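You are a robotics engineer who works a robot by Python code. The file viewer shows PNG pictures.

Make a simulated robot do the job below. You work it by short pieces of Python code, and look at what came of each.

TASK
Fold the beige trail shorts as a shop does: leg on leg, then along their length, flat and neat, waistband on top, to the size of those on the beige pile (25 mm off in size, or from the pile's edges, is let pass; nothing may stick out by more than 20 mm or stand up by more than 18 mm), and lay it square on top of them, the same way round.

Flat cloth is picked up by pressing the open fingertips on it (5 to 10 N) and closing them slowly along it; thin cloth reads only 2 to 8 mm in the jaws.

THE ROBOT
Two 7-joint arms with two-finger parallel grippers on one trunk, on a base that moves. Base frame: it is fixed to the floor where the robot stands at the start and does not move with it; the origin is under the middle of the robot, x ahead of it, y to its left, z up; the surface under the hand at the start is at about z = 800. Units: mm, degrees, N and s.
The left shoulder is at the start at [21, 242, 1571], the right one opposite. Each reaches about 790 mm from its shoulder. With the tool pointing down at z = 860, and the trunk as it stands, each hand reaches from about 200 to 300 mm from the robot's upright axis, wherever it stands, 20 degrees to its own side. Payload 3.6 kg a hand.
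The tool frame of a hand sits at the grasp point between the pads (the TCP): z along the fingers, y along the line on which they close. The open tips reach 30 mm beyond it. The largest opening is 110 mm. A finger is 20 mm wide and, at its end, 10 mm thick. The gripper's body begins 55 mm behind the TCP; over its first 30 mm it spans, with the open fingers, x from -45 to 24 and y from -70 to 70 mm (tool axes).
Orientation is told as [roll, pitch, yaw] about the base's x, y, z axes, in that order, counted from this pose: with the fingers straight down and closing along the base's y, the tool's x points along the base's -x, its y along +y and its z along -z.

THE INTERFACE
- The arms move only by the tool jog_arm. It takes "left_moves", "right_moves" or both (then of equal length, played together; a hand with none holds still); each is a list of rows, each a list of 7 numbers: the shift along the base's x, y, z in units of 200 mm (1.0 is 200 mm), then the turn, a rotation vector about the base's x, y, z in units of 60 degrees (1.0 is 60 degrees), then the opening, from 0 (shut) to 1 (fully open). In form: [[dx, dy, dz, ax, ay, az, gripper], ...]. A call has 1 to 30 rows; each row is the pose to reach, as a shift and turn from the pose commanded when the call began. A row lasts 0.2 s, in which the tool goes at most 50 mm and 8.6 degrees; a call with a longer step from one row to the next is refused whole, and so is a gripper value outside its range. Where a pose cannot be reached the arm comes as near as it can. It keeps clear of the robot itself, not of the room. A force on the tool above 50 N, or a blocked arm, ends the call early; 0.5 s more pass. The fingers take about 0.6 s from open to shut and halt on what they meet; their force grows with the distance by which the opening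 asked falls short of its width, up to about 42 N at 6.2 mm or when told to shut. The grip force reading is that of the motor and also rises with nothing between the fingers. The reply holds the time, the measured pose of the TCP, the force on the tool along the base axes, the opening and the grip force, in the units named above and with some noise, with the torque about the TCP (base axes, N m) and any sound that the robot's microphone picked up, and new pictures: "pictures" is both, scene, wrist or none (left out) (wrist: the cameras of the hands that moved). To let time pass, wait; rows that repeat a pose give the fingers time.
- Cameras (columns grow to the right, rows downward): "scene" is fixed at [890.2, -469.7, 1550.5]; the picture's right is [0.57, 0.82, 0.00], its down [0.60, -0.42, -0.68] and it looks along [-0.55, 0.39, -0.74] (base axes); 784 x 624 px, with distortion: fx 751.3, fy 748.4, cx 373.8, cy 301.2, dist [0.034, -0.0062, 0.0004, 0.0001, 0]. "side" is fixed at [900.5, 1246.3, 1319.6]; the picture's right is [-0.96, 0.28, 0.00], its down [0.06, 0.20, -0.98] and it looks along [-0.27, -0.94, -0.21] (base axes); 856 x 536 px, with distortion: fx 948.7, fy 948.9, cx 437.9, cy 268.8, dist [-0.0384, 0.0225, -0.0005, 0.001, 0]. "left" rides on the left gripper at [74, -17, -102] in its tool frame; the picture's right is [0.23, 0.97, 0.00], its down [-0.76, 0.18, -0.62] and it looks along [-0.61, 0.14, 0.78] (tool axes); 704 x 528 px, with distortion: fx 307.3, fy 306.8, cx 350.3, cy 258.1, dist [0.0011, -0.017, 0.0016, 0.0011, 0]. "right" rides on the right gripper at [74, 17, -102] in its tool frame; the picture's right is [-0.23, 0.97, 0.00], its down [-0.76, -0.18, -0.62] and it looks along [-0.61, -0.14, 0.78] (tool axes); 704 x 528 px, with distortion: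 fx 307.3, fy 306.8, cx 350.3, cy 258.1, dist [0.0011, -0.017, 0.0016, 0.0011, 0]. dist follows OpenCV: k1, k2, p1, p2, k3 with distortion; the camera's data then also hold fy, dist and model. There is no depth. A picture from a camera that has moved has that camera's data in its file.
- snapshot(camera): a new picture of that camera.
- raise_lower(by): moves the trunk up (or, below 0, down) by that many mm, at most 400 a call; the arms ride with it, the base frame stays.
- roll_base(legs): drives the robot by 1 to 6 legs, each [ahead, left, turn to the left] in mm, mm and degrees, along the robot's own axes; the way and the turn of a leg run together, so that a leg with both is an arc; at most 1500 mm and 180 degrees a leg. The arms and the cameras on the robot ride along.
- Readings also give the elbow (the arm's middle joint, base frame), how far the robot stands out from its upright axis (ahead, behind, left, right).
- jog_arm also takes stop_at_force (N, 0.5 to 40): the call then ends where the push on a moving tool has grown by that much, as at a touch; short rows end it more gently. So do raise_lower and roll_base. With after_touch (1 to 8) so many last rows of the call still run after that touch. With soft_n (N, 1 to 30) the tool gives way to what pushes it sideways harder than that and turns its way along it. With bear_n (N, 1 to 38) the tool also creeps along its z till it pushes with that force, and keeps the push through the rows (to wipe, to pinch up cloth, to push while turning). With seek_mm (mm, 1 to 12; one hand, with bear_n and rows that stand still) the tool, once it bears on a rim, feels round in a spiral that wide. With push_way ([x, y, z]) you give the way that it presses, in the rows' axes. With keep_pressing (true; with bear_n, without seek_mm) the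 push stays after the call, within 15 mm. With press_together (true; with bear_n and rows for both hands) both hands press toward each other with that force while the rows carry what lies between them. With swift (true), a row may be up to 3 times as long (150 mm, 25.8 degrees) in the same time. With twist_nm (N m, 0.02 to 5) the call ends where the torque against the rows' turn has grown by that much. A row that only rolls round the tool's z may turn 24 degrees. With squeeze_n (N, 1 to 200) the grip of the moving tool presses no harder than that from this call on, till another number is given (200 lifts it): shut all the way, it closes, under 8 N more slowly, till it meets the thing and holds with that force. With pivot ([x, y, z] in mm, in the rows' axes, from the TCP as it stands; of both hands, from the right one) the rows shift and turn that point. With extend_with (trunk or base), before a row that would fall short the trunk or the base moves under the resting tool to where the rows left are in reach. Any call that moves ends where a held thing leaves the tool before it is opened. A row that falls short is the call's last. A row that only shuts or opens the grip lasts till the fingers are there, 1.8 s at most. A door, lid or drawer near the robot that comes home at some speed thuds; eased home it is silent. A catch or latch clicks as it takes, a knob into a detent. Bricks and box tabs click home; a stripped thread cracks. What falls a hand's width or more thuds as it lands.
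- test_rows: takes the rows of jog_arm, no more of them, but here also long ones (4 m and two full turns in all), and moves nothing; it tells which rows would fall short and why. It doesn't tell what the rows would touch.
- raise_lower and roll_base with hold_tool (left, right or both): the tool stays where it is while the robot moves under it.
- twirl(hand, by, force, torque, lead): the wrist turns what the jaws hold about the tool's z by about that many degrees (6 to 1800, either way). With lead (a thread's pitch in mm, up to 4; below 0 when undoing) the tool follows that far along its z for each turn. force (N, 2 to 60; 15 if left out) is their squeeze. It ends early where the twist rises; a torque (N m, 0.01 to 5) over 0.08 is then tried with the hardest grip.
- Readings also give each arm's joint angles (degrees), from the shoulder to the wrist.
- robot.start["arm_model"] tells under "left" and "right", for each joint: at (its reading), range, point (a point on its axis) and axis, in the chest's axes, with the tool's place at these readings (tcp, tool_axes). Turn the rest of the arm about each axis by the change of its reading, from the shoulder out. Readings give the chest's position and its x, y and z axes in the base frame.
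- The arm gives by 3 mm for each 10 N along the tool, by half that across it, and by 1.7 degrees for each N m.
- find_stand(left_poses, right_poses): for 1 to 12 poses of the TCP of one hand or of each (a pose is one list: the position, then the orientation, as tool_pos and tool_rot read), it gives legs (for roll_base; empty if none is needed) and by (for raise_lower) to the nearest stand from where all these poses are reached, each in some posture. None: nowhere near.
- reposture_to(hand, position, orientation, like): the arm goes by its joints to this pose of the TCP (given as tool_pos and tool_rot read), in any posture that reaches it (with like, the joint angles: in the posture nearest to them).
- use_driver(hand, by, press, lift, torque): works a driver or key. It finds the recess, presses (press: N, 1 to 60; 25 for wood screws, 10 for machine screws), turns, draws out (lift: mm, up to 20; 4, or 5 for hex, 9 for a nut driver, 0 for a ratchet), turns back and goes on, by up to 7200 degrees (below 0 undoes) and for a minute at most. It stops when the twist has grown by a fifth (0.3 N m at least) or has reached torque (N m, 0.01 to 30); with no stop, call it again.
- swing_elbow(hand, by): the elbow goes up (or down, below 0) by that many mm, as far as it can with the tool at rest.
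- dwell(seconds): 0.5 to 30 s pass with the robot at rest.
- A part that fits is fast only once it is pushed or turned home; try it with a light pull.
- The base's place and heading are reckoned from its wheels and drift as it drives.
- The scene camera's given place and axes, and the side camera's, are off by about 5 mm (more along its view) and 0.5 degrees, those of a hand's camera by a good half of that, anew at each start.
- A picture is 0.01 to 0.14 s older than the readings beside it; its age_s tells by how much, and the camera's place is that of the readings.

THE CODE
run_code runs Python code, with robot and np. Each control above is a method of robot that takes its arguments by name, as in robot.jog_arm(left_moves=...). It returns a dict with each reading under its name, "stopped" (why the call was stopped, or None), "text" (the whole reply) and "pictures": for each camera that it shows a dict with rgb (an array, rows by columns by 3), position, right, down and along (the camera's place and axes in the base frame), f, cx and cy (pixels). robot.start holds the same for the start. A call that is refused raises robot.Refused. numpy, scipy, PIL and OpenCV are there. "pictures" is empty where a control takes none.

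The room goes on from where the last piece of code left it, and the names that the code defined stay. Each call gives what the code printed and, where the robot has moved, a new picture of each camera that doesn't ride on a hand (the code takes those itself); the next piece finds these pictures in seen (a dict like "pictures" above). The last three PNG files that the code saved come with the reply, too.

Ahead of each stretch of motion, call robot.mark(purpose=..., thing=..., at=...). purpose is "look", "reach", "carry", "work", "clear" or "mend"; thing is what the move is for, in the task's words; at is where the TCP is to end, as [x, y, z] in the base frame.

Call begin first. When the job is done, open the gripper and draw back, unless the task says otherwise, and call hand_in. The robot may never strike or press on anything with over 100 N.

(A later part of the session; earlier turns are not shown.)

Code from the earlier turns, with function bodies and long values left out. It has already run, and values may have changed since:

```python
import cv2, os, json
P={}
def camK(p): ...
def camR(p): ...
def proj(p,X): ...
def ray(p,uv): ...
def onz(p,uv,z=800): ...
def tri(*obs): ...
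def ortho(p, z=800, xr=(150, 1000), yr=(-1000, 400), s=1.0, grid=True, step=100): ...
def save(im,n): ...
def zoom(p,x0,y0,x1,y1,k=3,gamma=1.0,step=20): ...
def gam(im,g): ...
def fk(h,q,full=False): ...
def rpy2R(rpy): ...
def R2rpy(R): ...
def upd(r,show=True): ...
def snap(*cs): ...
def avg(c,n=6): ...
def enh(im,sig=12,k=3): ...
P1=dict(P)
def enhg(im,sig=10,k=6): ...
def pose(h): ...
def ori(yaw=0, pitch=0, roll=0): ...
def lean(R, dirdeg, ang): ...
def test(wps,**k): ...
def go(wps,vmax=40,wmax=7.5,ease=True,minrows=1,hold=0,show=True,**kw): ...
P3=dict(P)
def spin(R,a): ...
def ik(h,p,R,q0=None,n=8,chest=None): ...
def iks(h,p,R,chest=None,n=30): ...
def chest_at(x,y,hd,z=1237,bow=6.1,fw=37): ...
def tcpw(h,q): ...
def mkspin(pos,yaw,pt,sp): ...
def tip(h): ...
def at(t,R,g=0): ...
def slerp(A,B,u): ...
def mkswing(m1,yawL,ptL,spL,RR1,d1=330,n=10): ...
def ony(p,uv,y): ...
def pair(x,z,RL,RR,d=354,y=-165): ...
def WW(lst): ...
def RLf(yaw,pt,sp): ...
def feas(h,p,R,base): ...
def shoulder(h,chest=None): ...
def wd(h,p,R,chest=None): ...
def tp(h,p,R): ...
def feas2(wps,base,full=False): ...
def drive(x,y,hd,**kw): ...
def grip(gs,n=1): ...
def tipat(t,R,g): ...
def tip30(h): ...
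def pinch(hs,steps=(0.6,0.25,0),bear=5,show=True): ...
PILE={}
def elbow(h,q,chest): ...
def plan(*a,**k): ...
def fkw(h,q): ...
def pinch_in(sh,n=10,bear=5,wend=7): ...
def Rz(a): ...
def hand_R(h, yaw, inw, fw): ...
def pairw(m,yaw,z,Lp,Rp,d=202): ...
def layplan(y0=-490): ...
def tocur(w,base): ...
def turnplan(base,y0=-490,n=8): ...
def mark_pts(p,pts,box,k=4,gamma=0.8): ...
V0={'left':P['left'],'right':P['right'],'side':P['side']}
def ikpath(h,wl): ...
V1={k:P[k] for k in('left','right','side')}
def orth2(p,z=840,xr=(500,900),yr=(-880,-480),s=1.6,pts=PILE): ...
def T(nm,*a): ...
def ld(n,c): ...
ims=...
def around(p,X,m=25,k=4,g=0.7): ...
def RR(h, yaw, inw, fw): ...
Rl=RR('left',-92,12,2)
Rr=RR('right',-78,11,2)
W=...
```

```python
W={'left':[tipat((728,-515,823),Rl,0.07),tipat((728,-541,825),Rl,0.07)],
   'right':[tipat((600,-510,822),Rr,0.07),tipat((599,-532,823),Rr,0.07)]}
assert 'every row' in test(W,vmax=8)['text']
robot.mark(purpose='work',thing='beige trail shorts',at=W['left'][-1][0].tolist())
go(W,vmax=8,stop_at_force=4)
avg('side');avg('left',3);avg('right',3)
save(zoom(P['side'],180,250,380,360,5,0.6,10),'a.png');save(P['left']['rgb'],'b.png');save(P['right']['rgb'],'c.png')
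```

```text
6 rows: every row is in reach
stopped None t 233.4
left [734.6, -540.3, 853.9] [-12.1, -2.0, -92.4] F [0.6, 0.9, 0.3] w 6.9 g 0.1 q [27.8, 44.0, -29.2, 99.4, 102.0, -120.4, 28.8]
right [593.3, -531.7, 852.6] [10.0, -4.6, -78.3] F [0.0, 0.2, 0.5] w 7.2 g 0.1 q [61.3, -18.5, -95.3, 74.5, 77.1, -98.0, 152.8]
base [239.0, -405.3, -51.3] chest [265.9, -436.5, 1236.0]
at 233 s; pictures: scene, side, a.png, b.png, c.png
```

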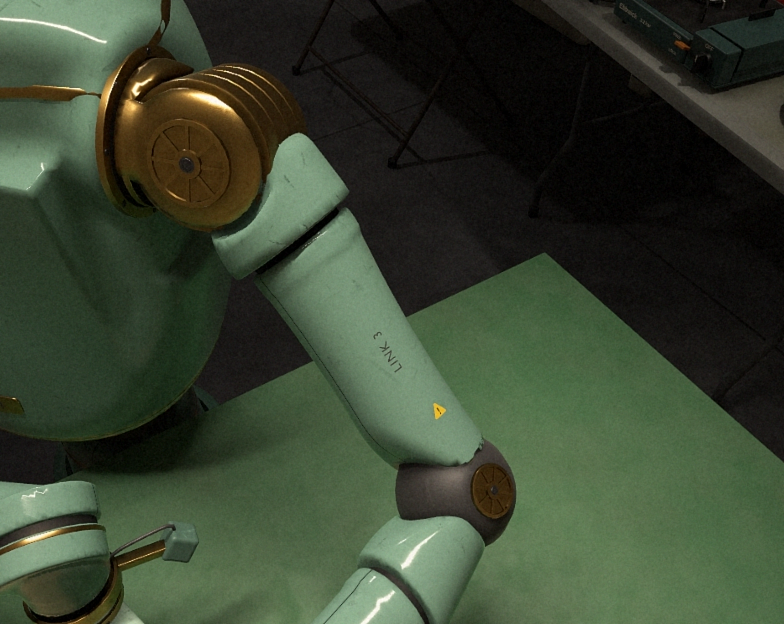

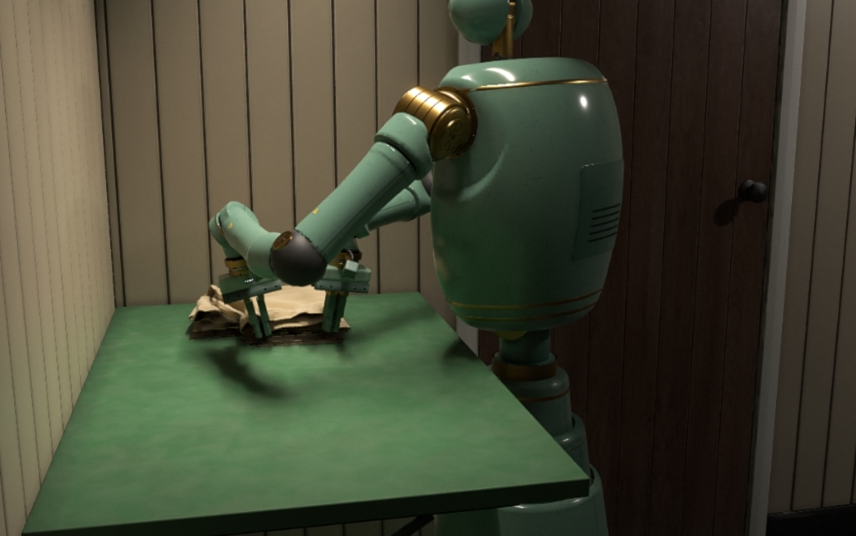

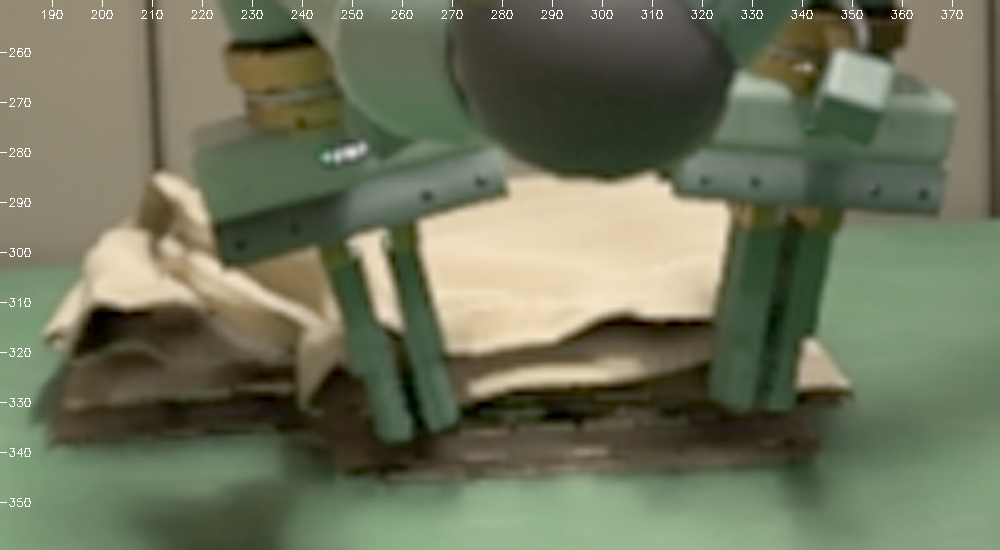

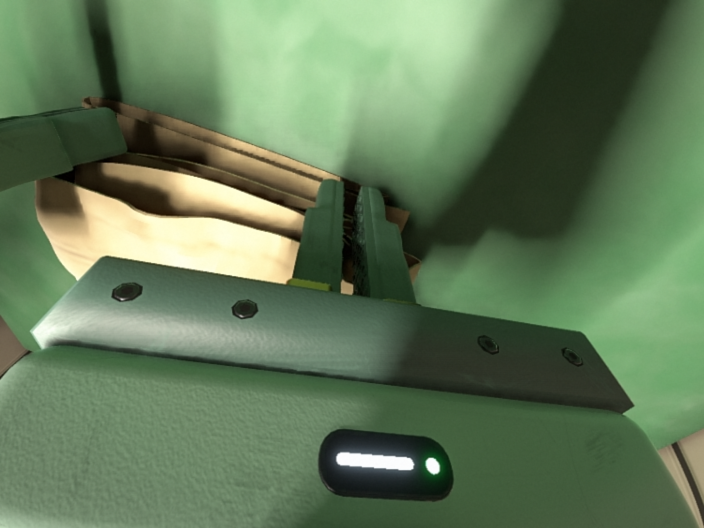

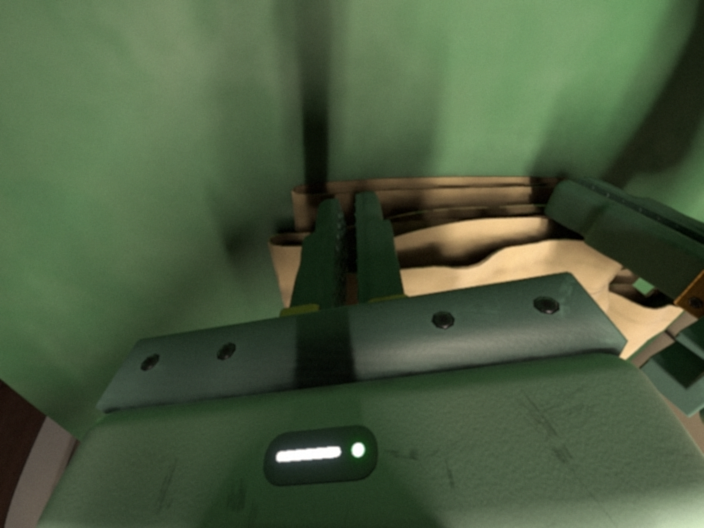

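```python
W={'left':[tipat((729,-528,828),Rl,0.07),tipat((735,-522,880),Rl,0.1),((790,-590,1020),RR('left',-97,4,12),0.1)],
   'right':[tipat((599,-520,826),Rr,0.07),tipat((592,-518,880),RR('right',-74,9,3),0.1),((545,-600,1020),RR('right',-66,4,6),0.1)]}
t=test(W,vmax=30)['text']; ikpath('left',W['left']);ikpath('right',W['right'])
if 'every row' in t:
    robot.mark(purpose='clear',thing='beige trail shorts',at=[790,-590,1020])
    go(W,vmax=30)
    avg('side');avg('left',4);avg('right',4)
    V3={k:P[k] for k in('left','right','side')}
    save(np.vstack([zoom(V1['side'],180,270,360,355,6,0.6,10),zoom(P['side'],180,270,360,355,6,0.6,10)]),'a.png')
    save(np.hstack([P['left']['rgb'][:330],P['right']['rgb'][:330]]),'b.png')
    save(np.hstack([orth2(P['left']),orth2(P['right'])]),'c.png')
```

```text
9 rows: every row is in reach
left [ 735. -527.  857.] 0.0 [  26.   46.  -28.  102.  103. -120.   29.] [ 697. -244. 1030.] 425
left [ 741. -521.  909.] 0.0 [  31.   52.  -29.  107.  113. -124.   36.] [ 719. -236. 1061.] 406
left [ 790 -590 1020] 0.0 [  50.   49.  -30.  102.  117. -131.   35.] [ 748. -289. 1096.] 422
right [ 593. -519.  855.] 0.0 [ 61. -20. -96.  74.  77. -98. 154.] [ 338. -698. 1069.] 514
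right [ 587. -516.  910.] 0.0 [  68.  -21.  -93.   80.   88. -108.  158.] [ 353. -708. 1101.] 498
right [ 545 -600 1020] 0.0 [  88.   -8.  -88.   96.  116. -119.  158.] [ 335. -793. 1193.] 444
stopped None t 235.7
left [790.0, -590.0, 1020.1] [-2.9, -12.0, -97.0] F [0.6, 0.5, 0.2] w 11.1 g 0.2 q [50.0, 48.8, -29.9, 102.4, 117.7, -131.0, 35.7]
right [544.6, -599.5, 1020.5] [1.5, -7.1, -66.2] F [0.1, 0.0, 0.3] w 10.2 g 0.0 q [84.8, -8.2, -85.3, 97.0, 115.6, -123.8, 161.0]
base [239.0, -405.3, -51.3] chest [265.9, -436.5, 1236.2]
at 236 s; pictures: scene, side, a.png, b.png, c.png
```

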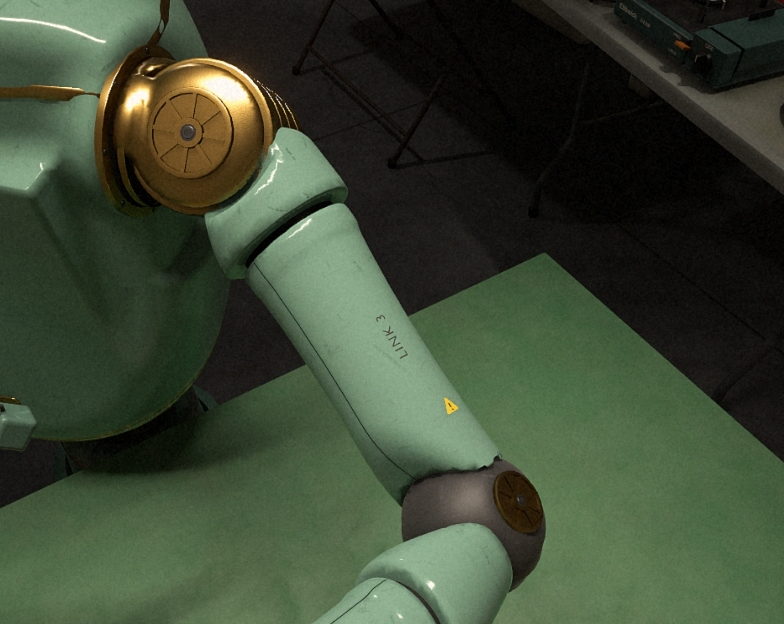

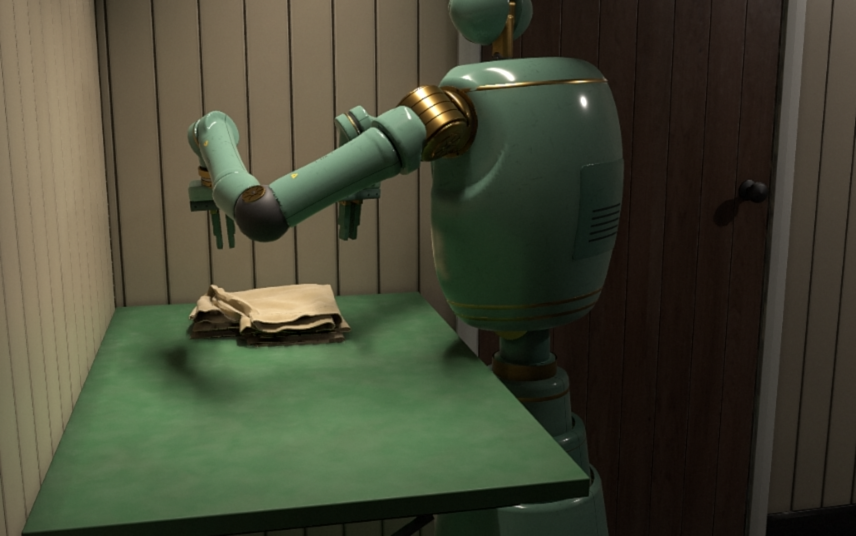

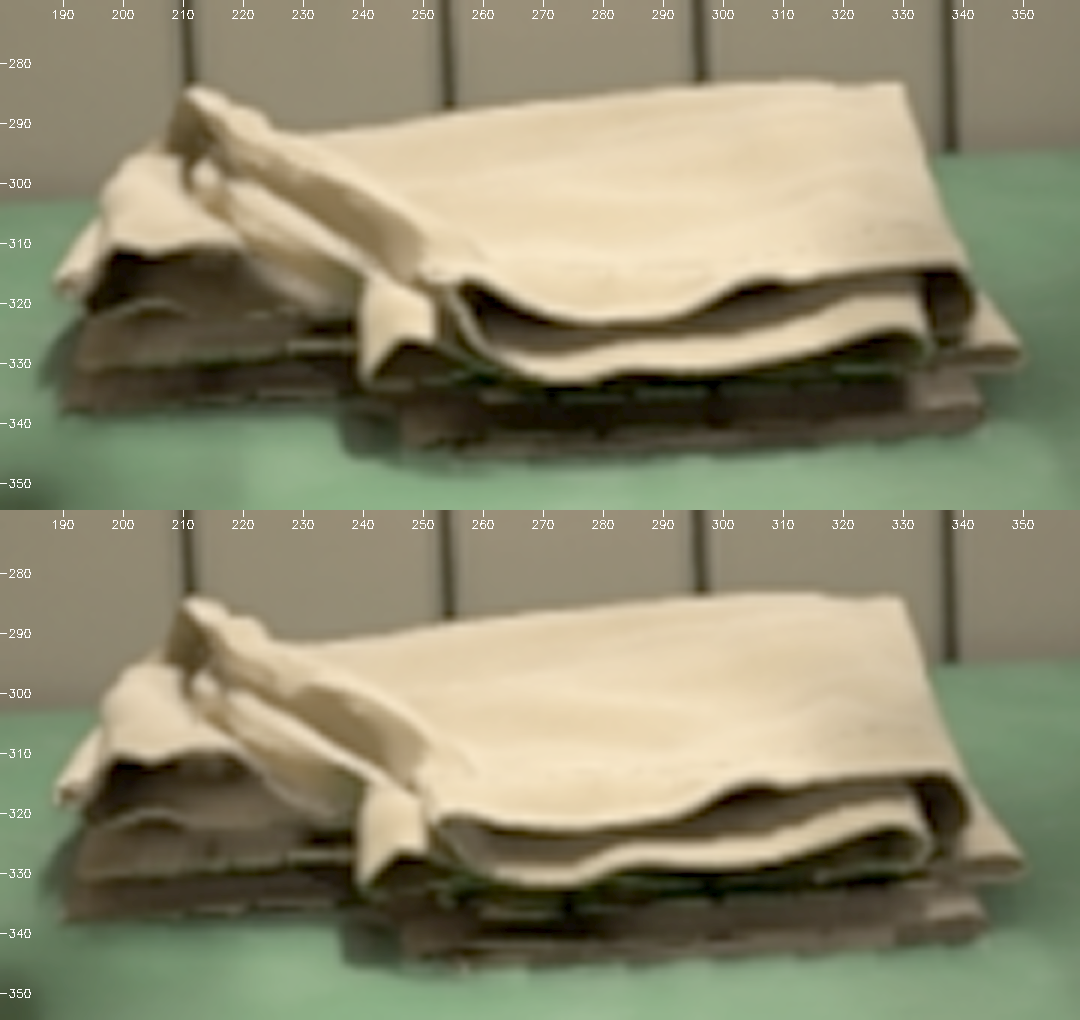

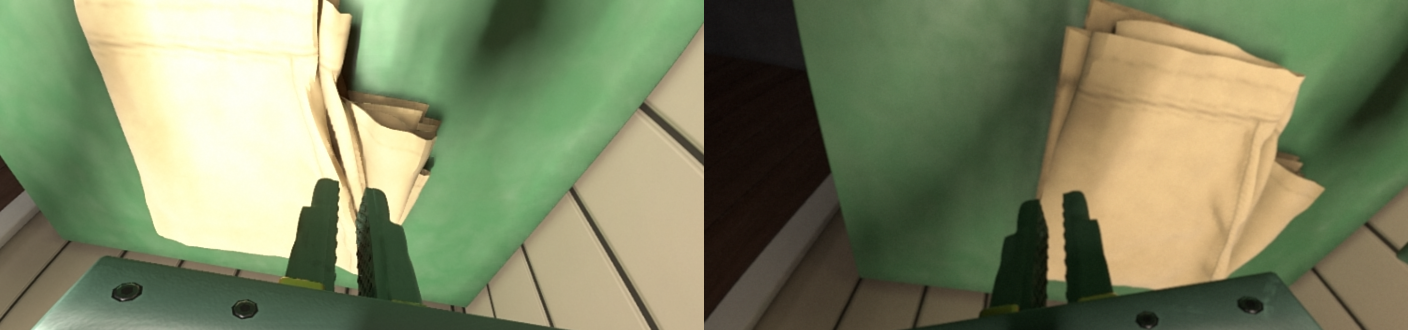

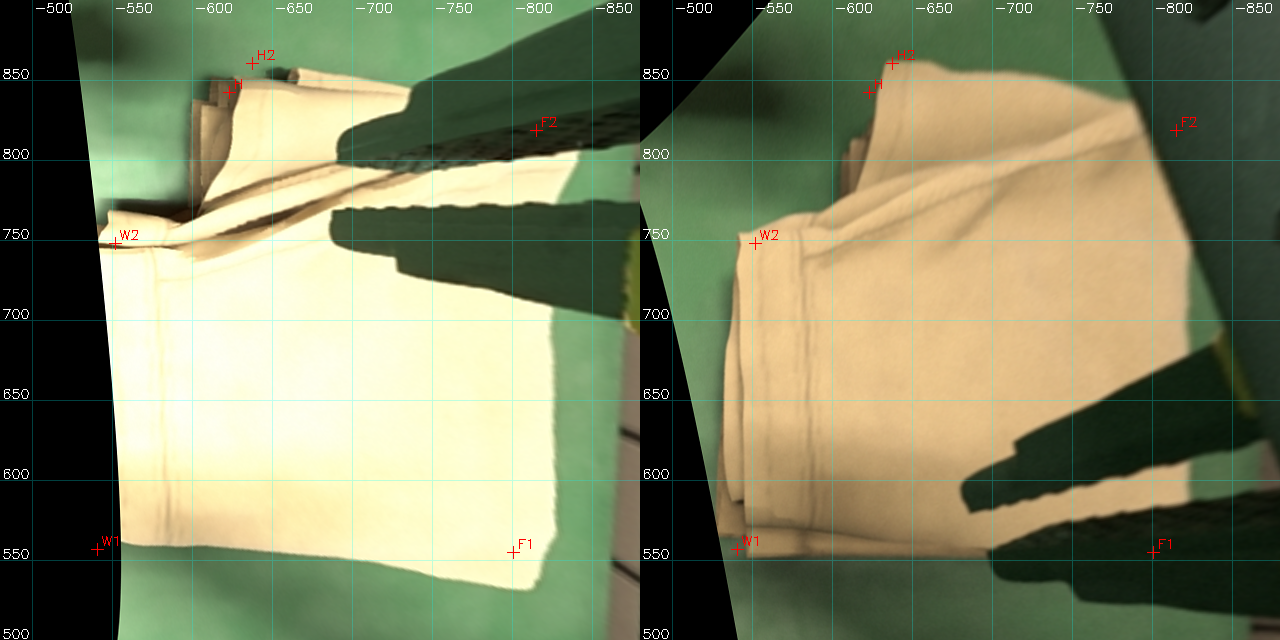

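```python
l,r,s=V3['left'],V3['right'],V3['side']
save(zoom(l,260,0,460,290,4,1.5,20),'a.png')
save(zoom(r,440,40,640,290,4,1.0,20),'b.png')
print(l['position'],r['position'])
# ridge from the side silhouette and the left camera's ray
def cross(pa,uva,pb,line):
    # point on ray a whose picture in b lies on polyline
    best=None
    for z in np.arange(815,880,0.5):
        X=onz(pa,uva,z)[0]; u=proj(pb,X)
        ln=np.array(line,float); d=min(np.linalg.norm(u-(a+np.clip((u-a)@(b-a)/((b-a)@(b-a)),0,1)*(b-a))) for a,b in zip(ln[:-1],ln[1:]))
        if best is None or d<best[0]: best=(round(d,1),X.round())
    return best
```

```text
[ 789.2 -494.1 1104.6] [ 522.4 -514.1 1113. ]
at 236 s; pictures: a.png, b.png
```

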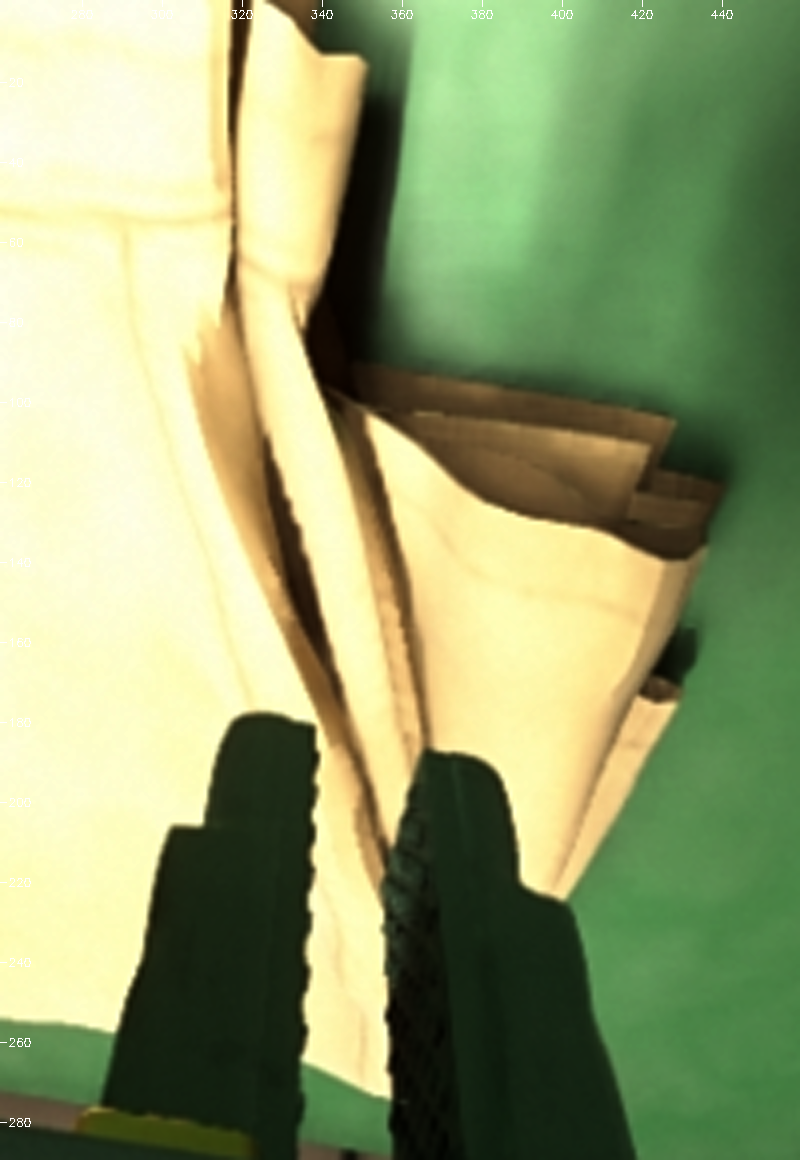

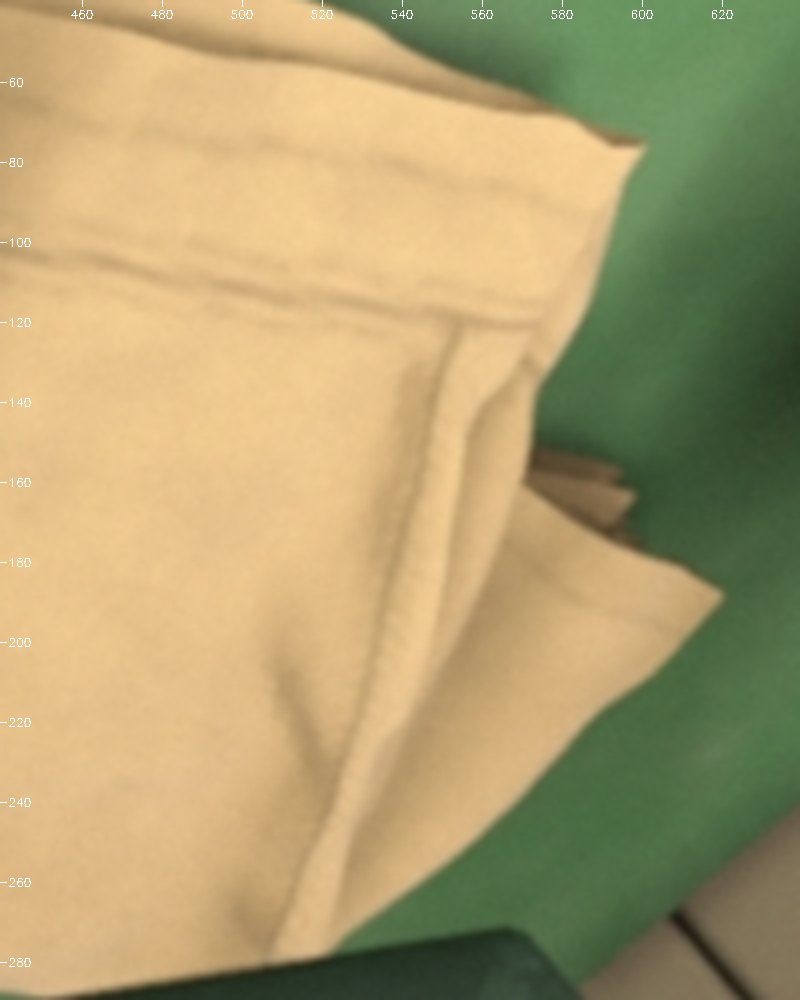

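```python
seamR=[(555,120),(549,138),(544,162),(537,186),(532,208),(528,224),(523,240),(514,262),(507,279)]
for uv in [(291,56),(293,80),(300,104),(309,130),(316,155),(322,175),(343,232),(349,255)]: print('seam',uv,cross(l,uv,r,seamR))
edgeR=[(574,120),(570,130),(557,145),(553,175),(549,200),(540,222),(528,248),(522,277)]
for uv in [(316,56),(308,88),(313,110),(325,140),(338,175),(352,215)]: print('crest',uv,cross(l,uv,r,edgeR))
edge2=[(586,118),(574,136),(571,160),(560,188),(548,210)]
for uv in [(334,75),(342,100),(352,135),(358,165),(363,190)]: print('crest2',uv,cross(l,uv,r,edge2))
hemR=[(620,188),(603,208),(587,220),(560,248),(527,272)]
for uv in [(426,140),(420,165),(410,185),(398,220)]: print('hem',uv,cross(l,uv,r,hemR))
wb=[(440,102),(500,113),(555,120),(575,120)]
wbR=[(376,90),(400,95),(440,102),(500,113),(555,120),(575,120)]
save(zoom(l,60,0,330,260,4,2.5,20),'a.png'); save(zoom(r,320,0,560,290,4,1.0,20),'b.png')
```

```text
seam (291, 56) (np.float64(5.0), array([ 728., -575.,  851.]))
seam (293, 80) (np.float64(0.1), array([ 730., -589.,  856.]))
seam (300, 104) (np.float64(0.1), array([ 735., -606.,  858.]))
seam (309, 130) (np.float64(0.1), array([ 743., -626.,  860.]))
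seam (316, 155) (np.float64(0.0), array([ 749., -646.,  863.]))
seam (322, 175) (np.float64(0.2), array([ 755., -664.,  866.]))
seam (343, 232) (np.float64(0.2), array([ 780., -735.,  866.]))
seam (349, 255) (np.float64(3.4), array([ 790., -770.,  868.]))
crest (316, 56) (np.float64(3.5), array([ 746., -573.,  850.]))
crest (308, 88) (np.float64(0.1), array([ 742., -593.,  858.]))
crest (313, 110) (np.float64(0.1), array([ 746., -608.,  860.]))
crest (325, 140) (np.float64(0.1), array([ 757., -631.,  864.]))
crest (338, 175) (np.float64(0.0), array([ 770., -663.,  865.]))
crest (352, 215) (np.float64(0.1), array([ 788., -713.,  861.]))
crest2 (334, 75) (np.float64(0.2), array([ 760., -585.,  848.]))
crest2 (342, 100) (np.float64(0.1), array([ 768., -602.,  849.]))
crest2 (352, 135) (np.float64(0.0), array([ 779., -630.,  850.]))
crest2 (358, 165) (np.float64(0.2), array([ 787., -660.,  848.]))
crest2 (363, 190) (np.float64(14.6), array([ 795., -684.,  854.]))
hem (426, 140) (np.float64(3.5), array([ 842., -624.,  852.]))
hem (420, 165) (np.float64(0.0), array([ 843., -647.,  855.]))
hem (410, 185) (np.float64(0.1), array([ 840., -671.,  853.]))
hem (398, 220) (np.float64(0.1), array([ 838., -719.,  852.]))
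at 236 s; pictures: a.png, b.png
```

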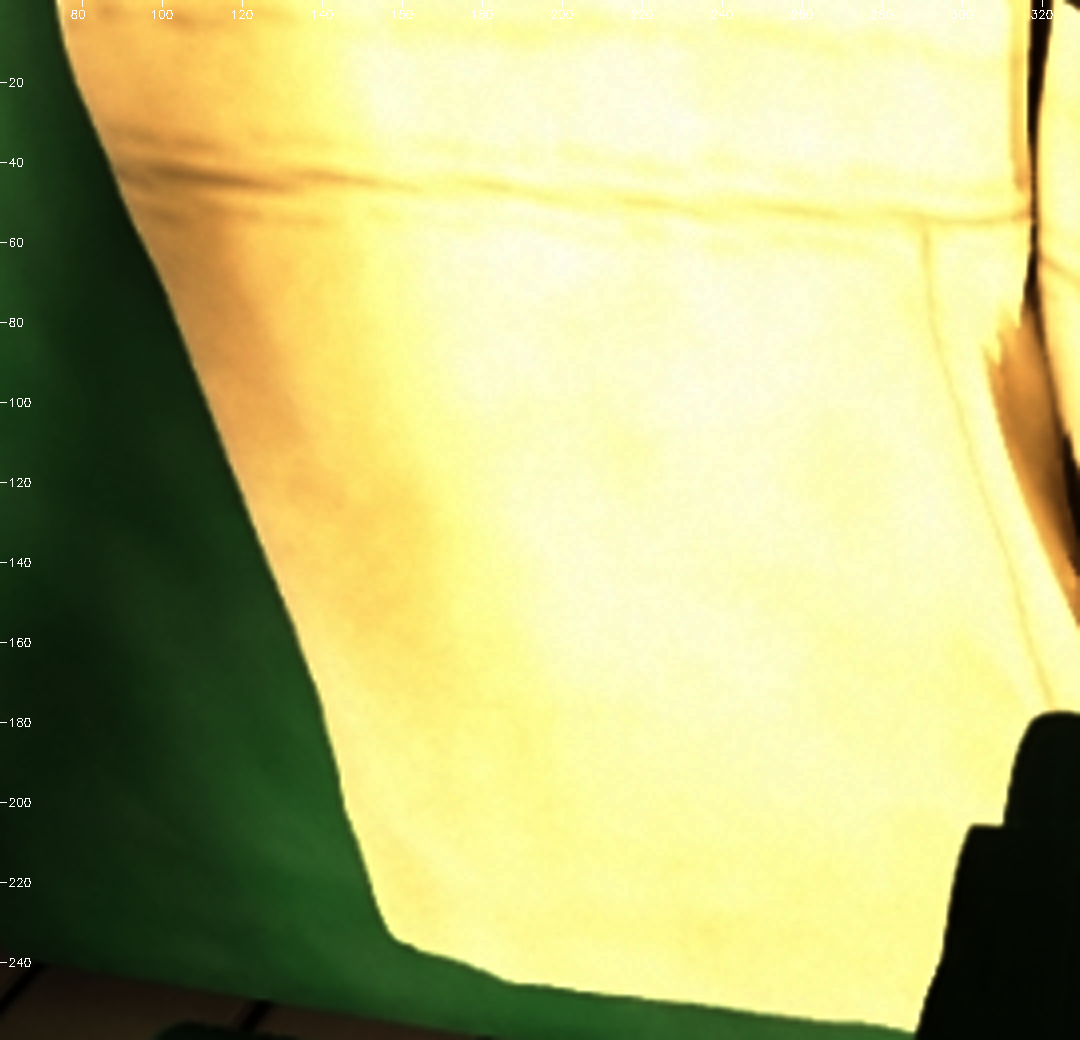

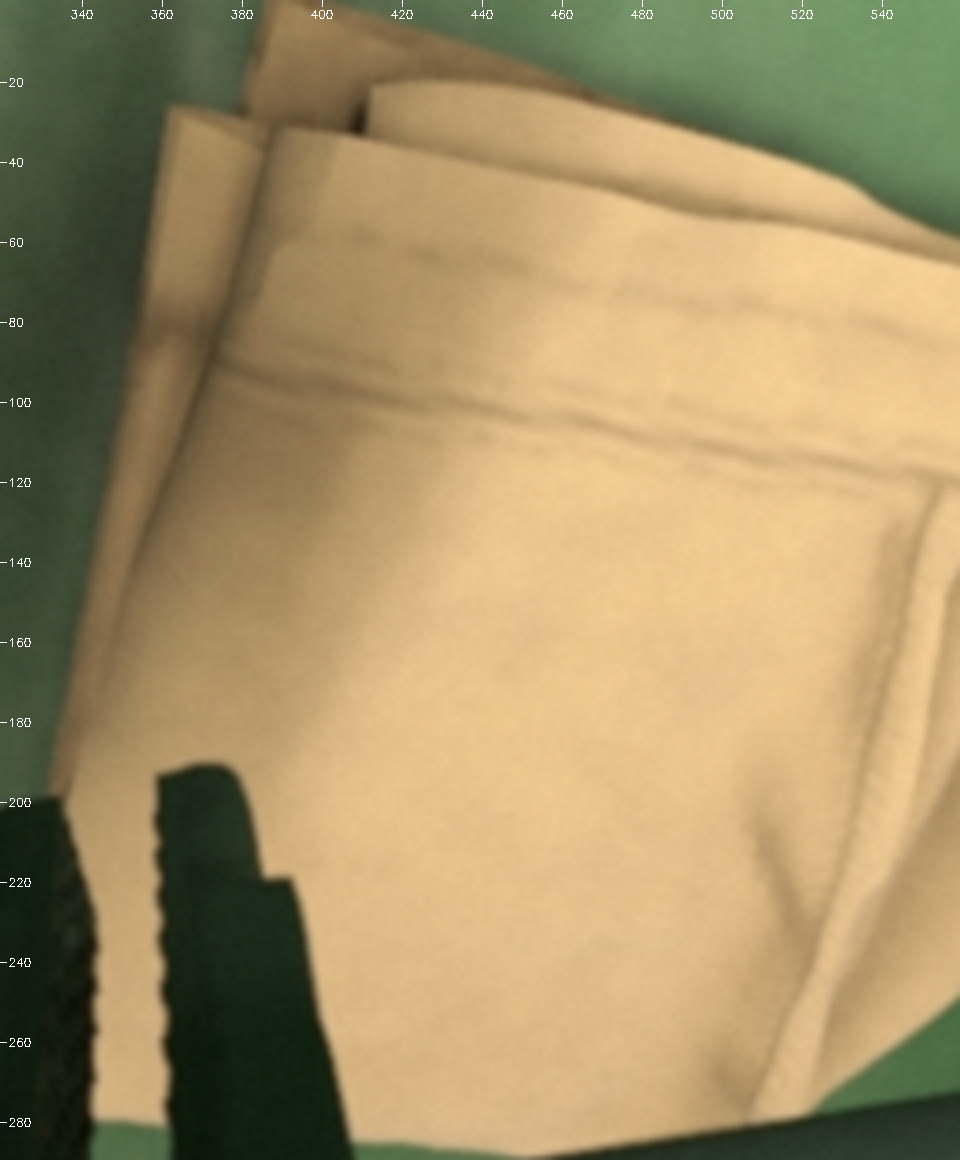

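```python
from scipy.ndimage import gaussian_filter as gf, uniform_filter as uf
avg('left',16);avg('right',16);avg('side',10); V3={k:P[k] for k in('left','right','side')}
def hmap(pa,pb,ca=2,cb=None,xr=(540,860),yr=(-830,-520),zs=np.arange(822,876,2.),win=13,dy=0):
    xs=np.arange(xr[1],xr[0],-1.); ys=np.arange(yr[1],yr[0],-1.); X,Y=np.meshgrid(xs,ys,indexing='ij')
    def ch_(p,c): a=p['rgb'].astype(np.float32); return np.log(1+(a.mean(2) if c is None else a[...,c]))
    A,B=ch_(pa,ca),ch_(pb,cb); sc=[]
    for z in zs:
        o=[]
        for p,I,d in((pa,A,0),(pb,B,dy)):
            uv=proj(p,np.stack([X,Y+d,np.full_like(X,z)],-1)).astype(np.float32)
            m=cv2.remap(I,uv[...,0],uv[...,1],cv2.INTER_LINEAR); m=gf(m,1.2)-gf(m,4); m=m/np.sqrt(gf(m*m,5)+1e-6); o.append(m)
        a,b=o; sc.append(gf(a*b,win)/np.sqrt(gf(a*a,win)*gf(b*b,win)+1e-9))
    sc=np.array(sc); return xs,ys,zs[sc.argmax(0)],sc.max(0)
def showh(res,st=25):
    xs,ys,Z,C=res
    print('x\\y  '+' '.join('%7d'%y for y in ys[15::st]))
    for i in range(10,len(xs),20): print('%4d '%xs[i]+' '.join('%4d/%02d'%(Z[i,j],100*C[i,j]) if C[i,j]>0.25 else '    -  ' for j in range(15,len(ys),st)))
for dy in(-4,-2,0,2,4):
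    res=hmap(V3['left'],V3['right'],dy=dy); print(dy,res[3][110:250,40:250].mean())
```

```text
-4 0.43904886
-2 0.4266997
0 0.31950566
2 0.23076986
4 0.1908042
at 236 s; pictures: none, as the robot has not moved
```

```python
res=hmap(V3['left'],V3['right'],dy=-3,win=10); showh(res)
xs,ys,Z,C=res; m=(C>0.4)[110:280,20:280]; print(np.percentile(Z[110:280,20:280][m],[10,25,50,75,90]))
# check the pair on the table
r2=hmap(V3['left'],V3['right'],ca=None,xr=(840,960),yr=(-600,-520),zs=np.arange(780,830,2.),dy=-3); print(np.median(r2[2][r2[3]>0.4]) if (r2[3]>0.4).any() else None,r2[3].mean())
```

```text
x\y     -535    -560    -585    -610    -635    -660    -685    -710    -735    -760    -785    -810
 850     -       -       -       -    854/63  854/39  842/59  844/65     -    874/47     -    870/29
 830     -    826/57     -    854/40  852/85  854/64  856/37  832/28  828/29  840/31     -    844/28
 810     -    860/39     -    858/56  854/80  850/41  846/35     -    858/27  836/33  836/36  874/38
 790     -    856/37  848/40  840/39  850/56  848/66  846/62  846/36  864/38     -    822/36     -  
 770     -    872/43  852/34  834/42  870/50  846/71  822/52  866/39  874/41     -       -       -  
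 750     -       -    834/40  836/35  842/69  842/31     -       -       -       -    828/27  846/26
 730     -    854/35  854/56  840/37  846/45  856/41  852/34     -       -    828/35     -       -  
 710     -    852/32  852/71  850/71  846/73  848/59  854/71  852/56  850/40     -    866/25     -  
 690     -    874/25  850/68  850/70  846/72  852/66  854/68  852/59  850/42  852/31  868/30     -  
 670     -       -    822/71  848/81  846/78  852/67  852/62  852/56  852/30  852/25     -       -  
 650     -       -    852/77  850/76  848/81  850/60  850/72  852/44     -       -       -       -  
 630     -       -    824/73  854/71  850/53  850/63  850/59  856/33     -       -    864/25     -  
 610     -       -    826/66  860/51  856/49  852/40  826/35  834/28  868/31  848/28     -       -  
 590     -       -    832/62  838/47  858/40     -    856/34  854/32  868/47  872/27     -       -  
 570     -       -    852/53  836/54  836/47     -       -    868/25  874/40  836/32     -       -  
 550     -       -    834/58  836/70  836/78  838/79  840/36  870/56  872/42  848/53  824/34  826/29
[842. 848. 852. 852. 856.]
798.0 0.42490995
at 236 s; pictures: none, as the robot has not moved
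```

```python
Rs=ori(-162)
c0=np.array([753,-687,0.])
W={'left':[((775,-640,965),RR('left',-135,2,5),0.6),tipat(c0+[0,0,885],Rs,0.82),tipat(c0+[0,0,862],Rs,0.82),tipat(c0+[0,0,835],Rs,0.82),tipat(c0+[14,-14,835],Rs,0.82)]}
test(W); ikpath('left',W['left'])
```

```text
14 rows: every row is in reach
left [ 775 -640  965] 0.0 [  50.   34.  -33.   92.  107. -138.    1.] [ 719. -357. 1059.] 459
left [ 753. -687.  915.] 0.0 [  52.   23.  -38.   80.   93. -135.  -30.] [ 691. -411. 1046.] 498
left [ 753. -687.  892.] 0.0 [  50.   22.  -38.   77.   88. -130.  -35.] [ 683. -410. 1037.] 505
left [ 753. -687.  865.] 0.0 [  48.   21.  -38.   74.   82. -124.  -40.] [ 676. -409. 1028.] 514
left [ 767. -701.  865.] 0.0 [  51.   19.  -38.   67.   80. -121.  -45.] [ 675. -425. 1037.] 532
at 236 s; pictures: scene, side
```

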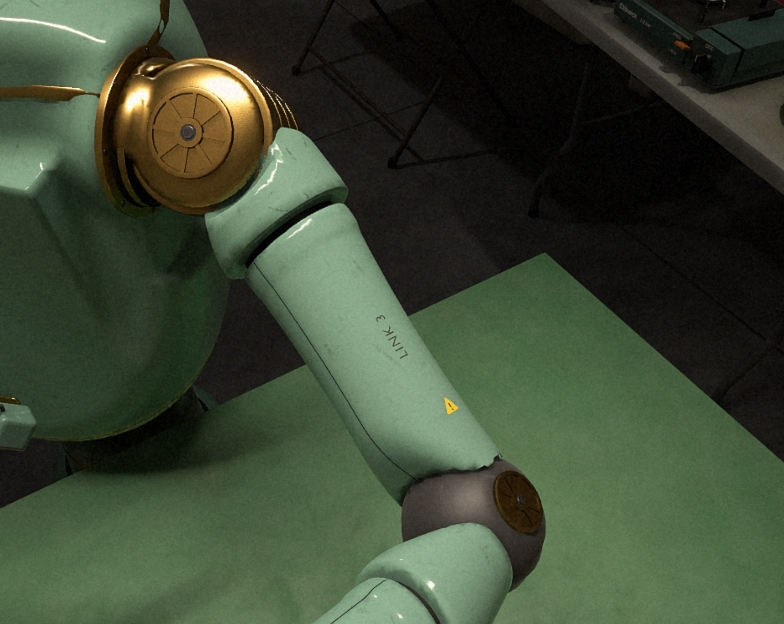

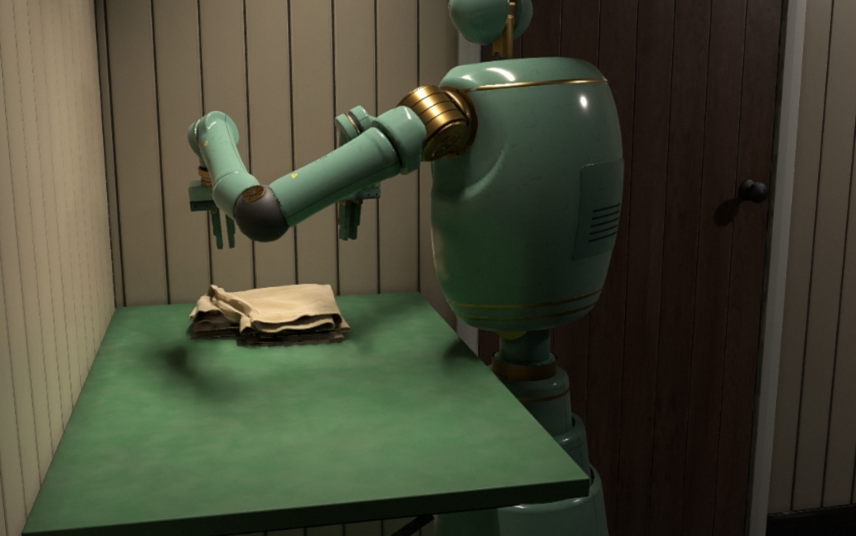

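```python
robot.mark(purpose='reach',thing='beige trail shorts',at=[753,-687,915])
go({'left':W['left'][:2]})
avg('left',4); V4={'left':P['left']}
save(P['left']['rgb'],'a.png'); save(orth2(P['left'],855,s=2.2),'b.png')
```

```text
stopped None t 238.7
left [752.9, -687.0, 915.8] [0.1, -0.4, -162.0] F [0.5, 0.4, 0.2] w 90.9 g 0.0 q [49.5, 20.1, -31.8, 79.9, 91.5, -139.8, -30.1]
right [544.7, -599.4, 1020.2] [1.5, -7.2, -66.3] F [0.2, -0.1, 0.3] w 10.2 g 0.1 q [84.8, -8.3, -85.4, 96.8, 115.6, -123.8, 161.0]
base [239.0, -405.3, -51.3] chest [265.8, -436.4, 1236.4]
at 239 s; pictures: scene, side, a.png, b.png
```

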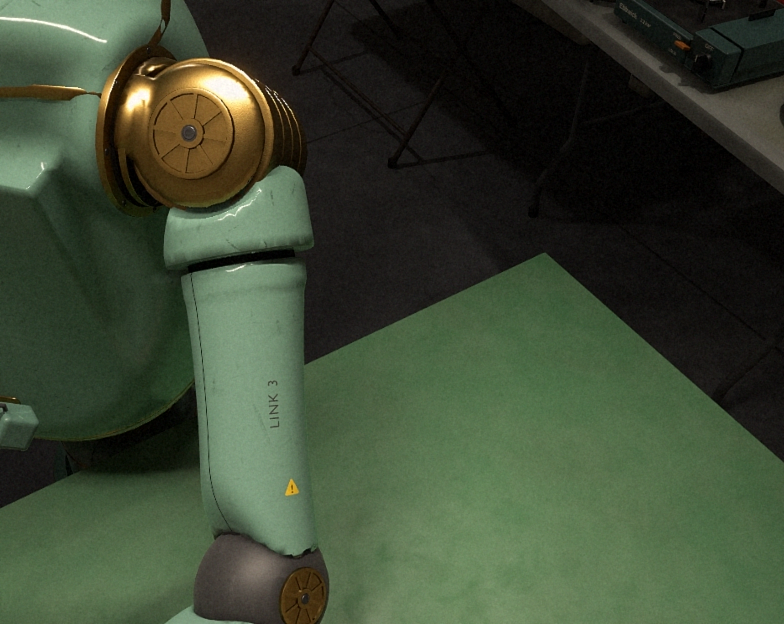

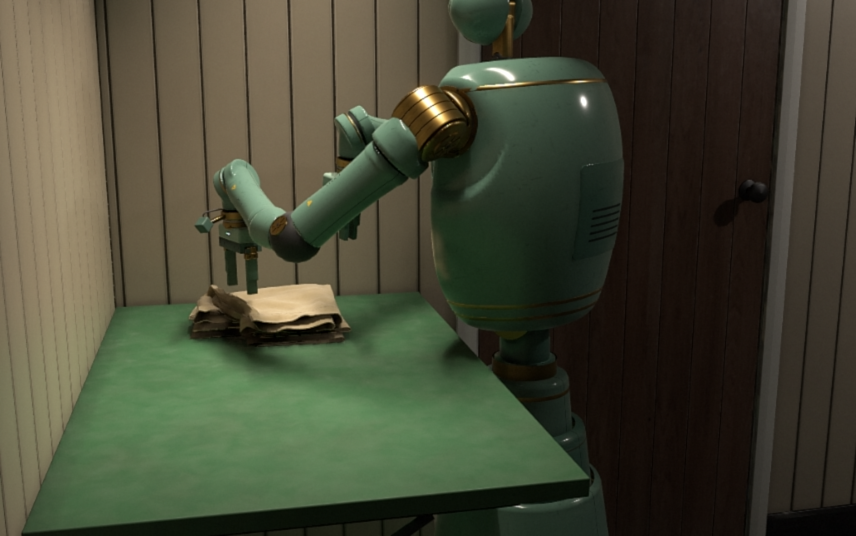

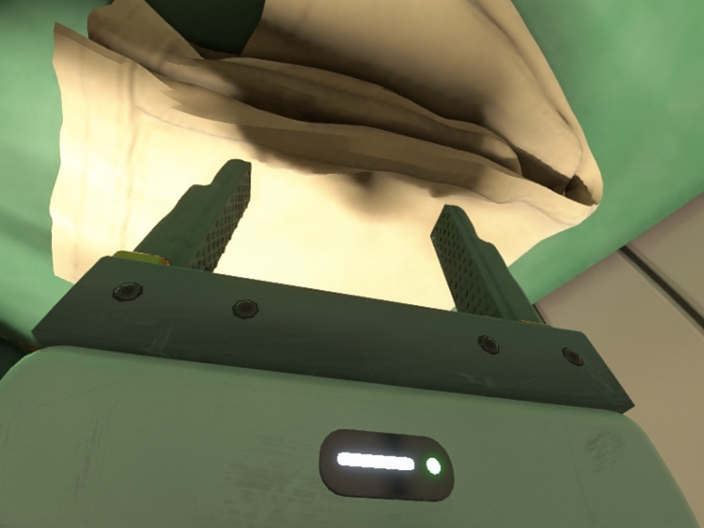

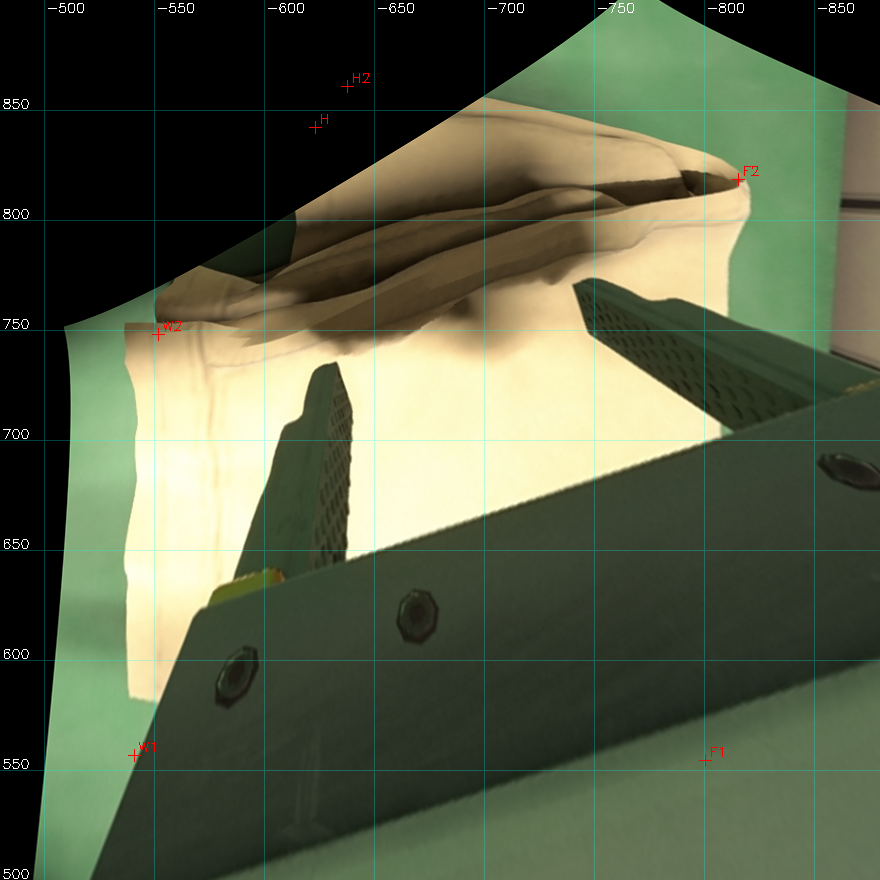

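```python
robot.mark(purpose='work',thing='beige trail shorts',at=[767,-700,866])
go({'left':[tipat(c0+[0,0,828],Rs,0.82)]},vmax=12,ease=False,stop_at_force=2.5)
print(tip30('left'))
rows=[[14*u/200,-13*u/200,0,0,0,0,0.82] for u in(0.15,0.4,0.65,0.88,1)]
upd(robot.jog_arm(left_moves=rows,bear_n=3,pictures='none'))
print(tip30('left'))
avg('side');avg('left',3);avg('right',3)
save(zoom(P['side'],180,250,380,360,5,0.6,10),'a.png');save(P['left']['rgb'],'b.png');save(P['right']['rgb'],'c.png')
```

```text
stopped stopped in row 5 (left hand): the force on the tool changed by as much as was asked; the commanded pose now lies on the row's line, as far along as the tool got t 241.4
left [753.2, -687.2, 870.9] [-0.1, -0.1, -162.0] F [0.5, 0.6, 2.2] w 90.0 g 0.0 q [46.7, 18.6, -32.2, 74.8, 80.7, -128.8, -40.1]
right [544.5, -599.2, 1020.3] [1.5, -7.2, -66.3] F [0.4, 0.0, 0.3] w 10.2 g 0.0 q [84.8, -8.3, -85.4, 96.8, 115.6, -123.8, 161.0]
base [239.0, -405.3, -51.3] chest [265.6, -436.2, 1236.4]
[ 753.1 -687.2  840.9]
stopped None t 242.8
left [766.7, -699.8, 870.1] [-0.2, -0.1, -162.1] F [-0.7, 1.5, 2.0] w 90.0 g 0.1 q [49.9, 16.9, -32.4, 68.1, 78.0, -125.3, -45.0]
right [544.5, -599.2, 1020.4] [1.5, -7.2, -66.3] F [0.4, -0.2, 0.3] w 10.2 g 0.0 q [84.8, -8.3, -85.4, 96.8, 115.6, -123.8, 161.0]
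base [239.0, -405.3, -51.3] chest [265.7, -436.3, 1236.1]
[ 766.6 -699.7  840.1]
at 243 s; pictures: scene, side, a.png, b.png, c.png
```

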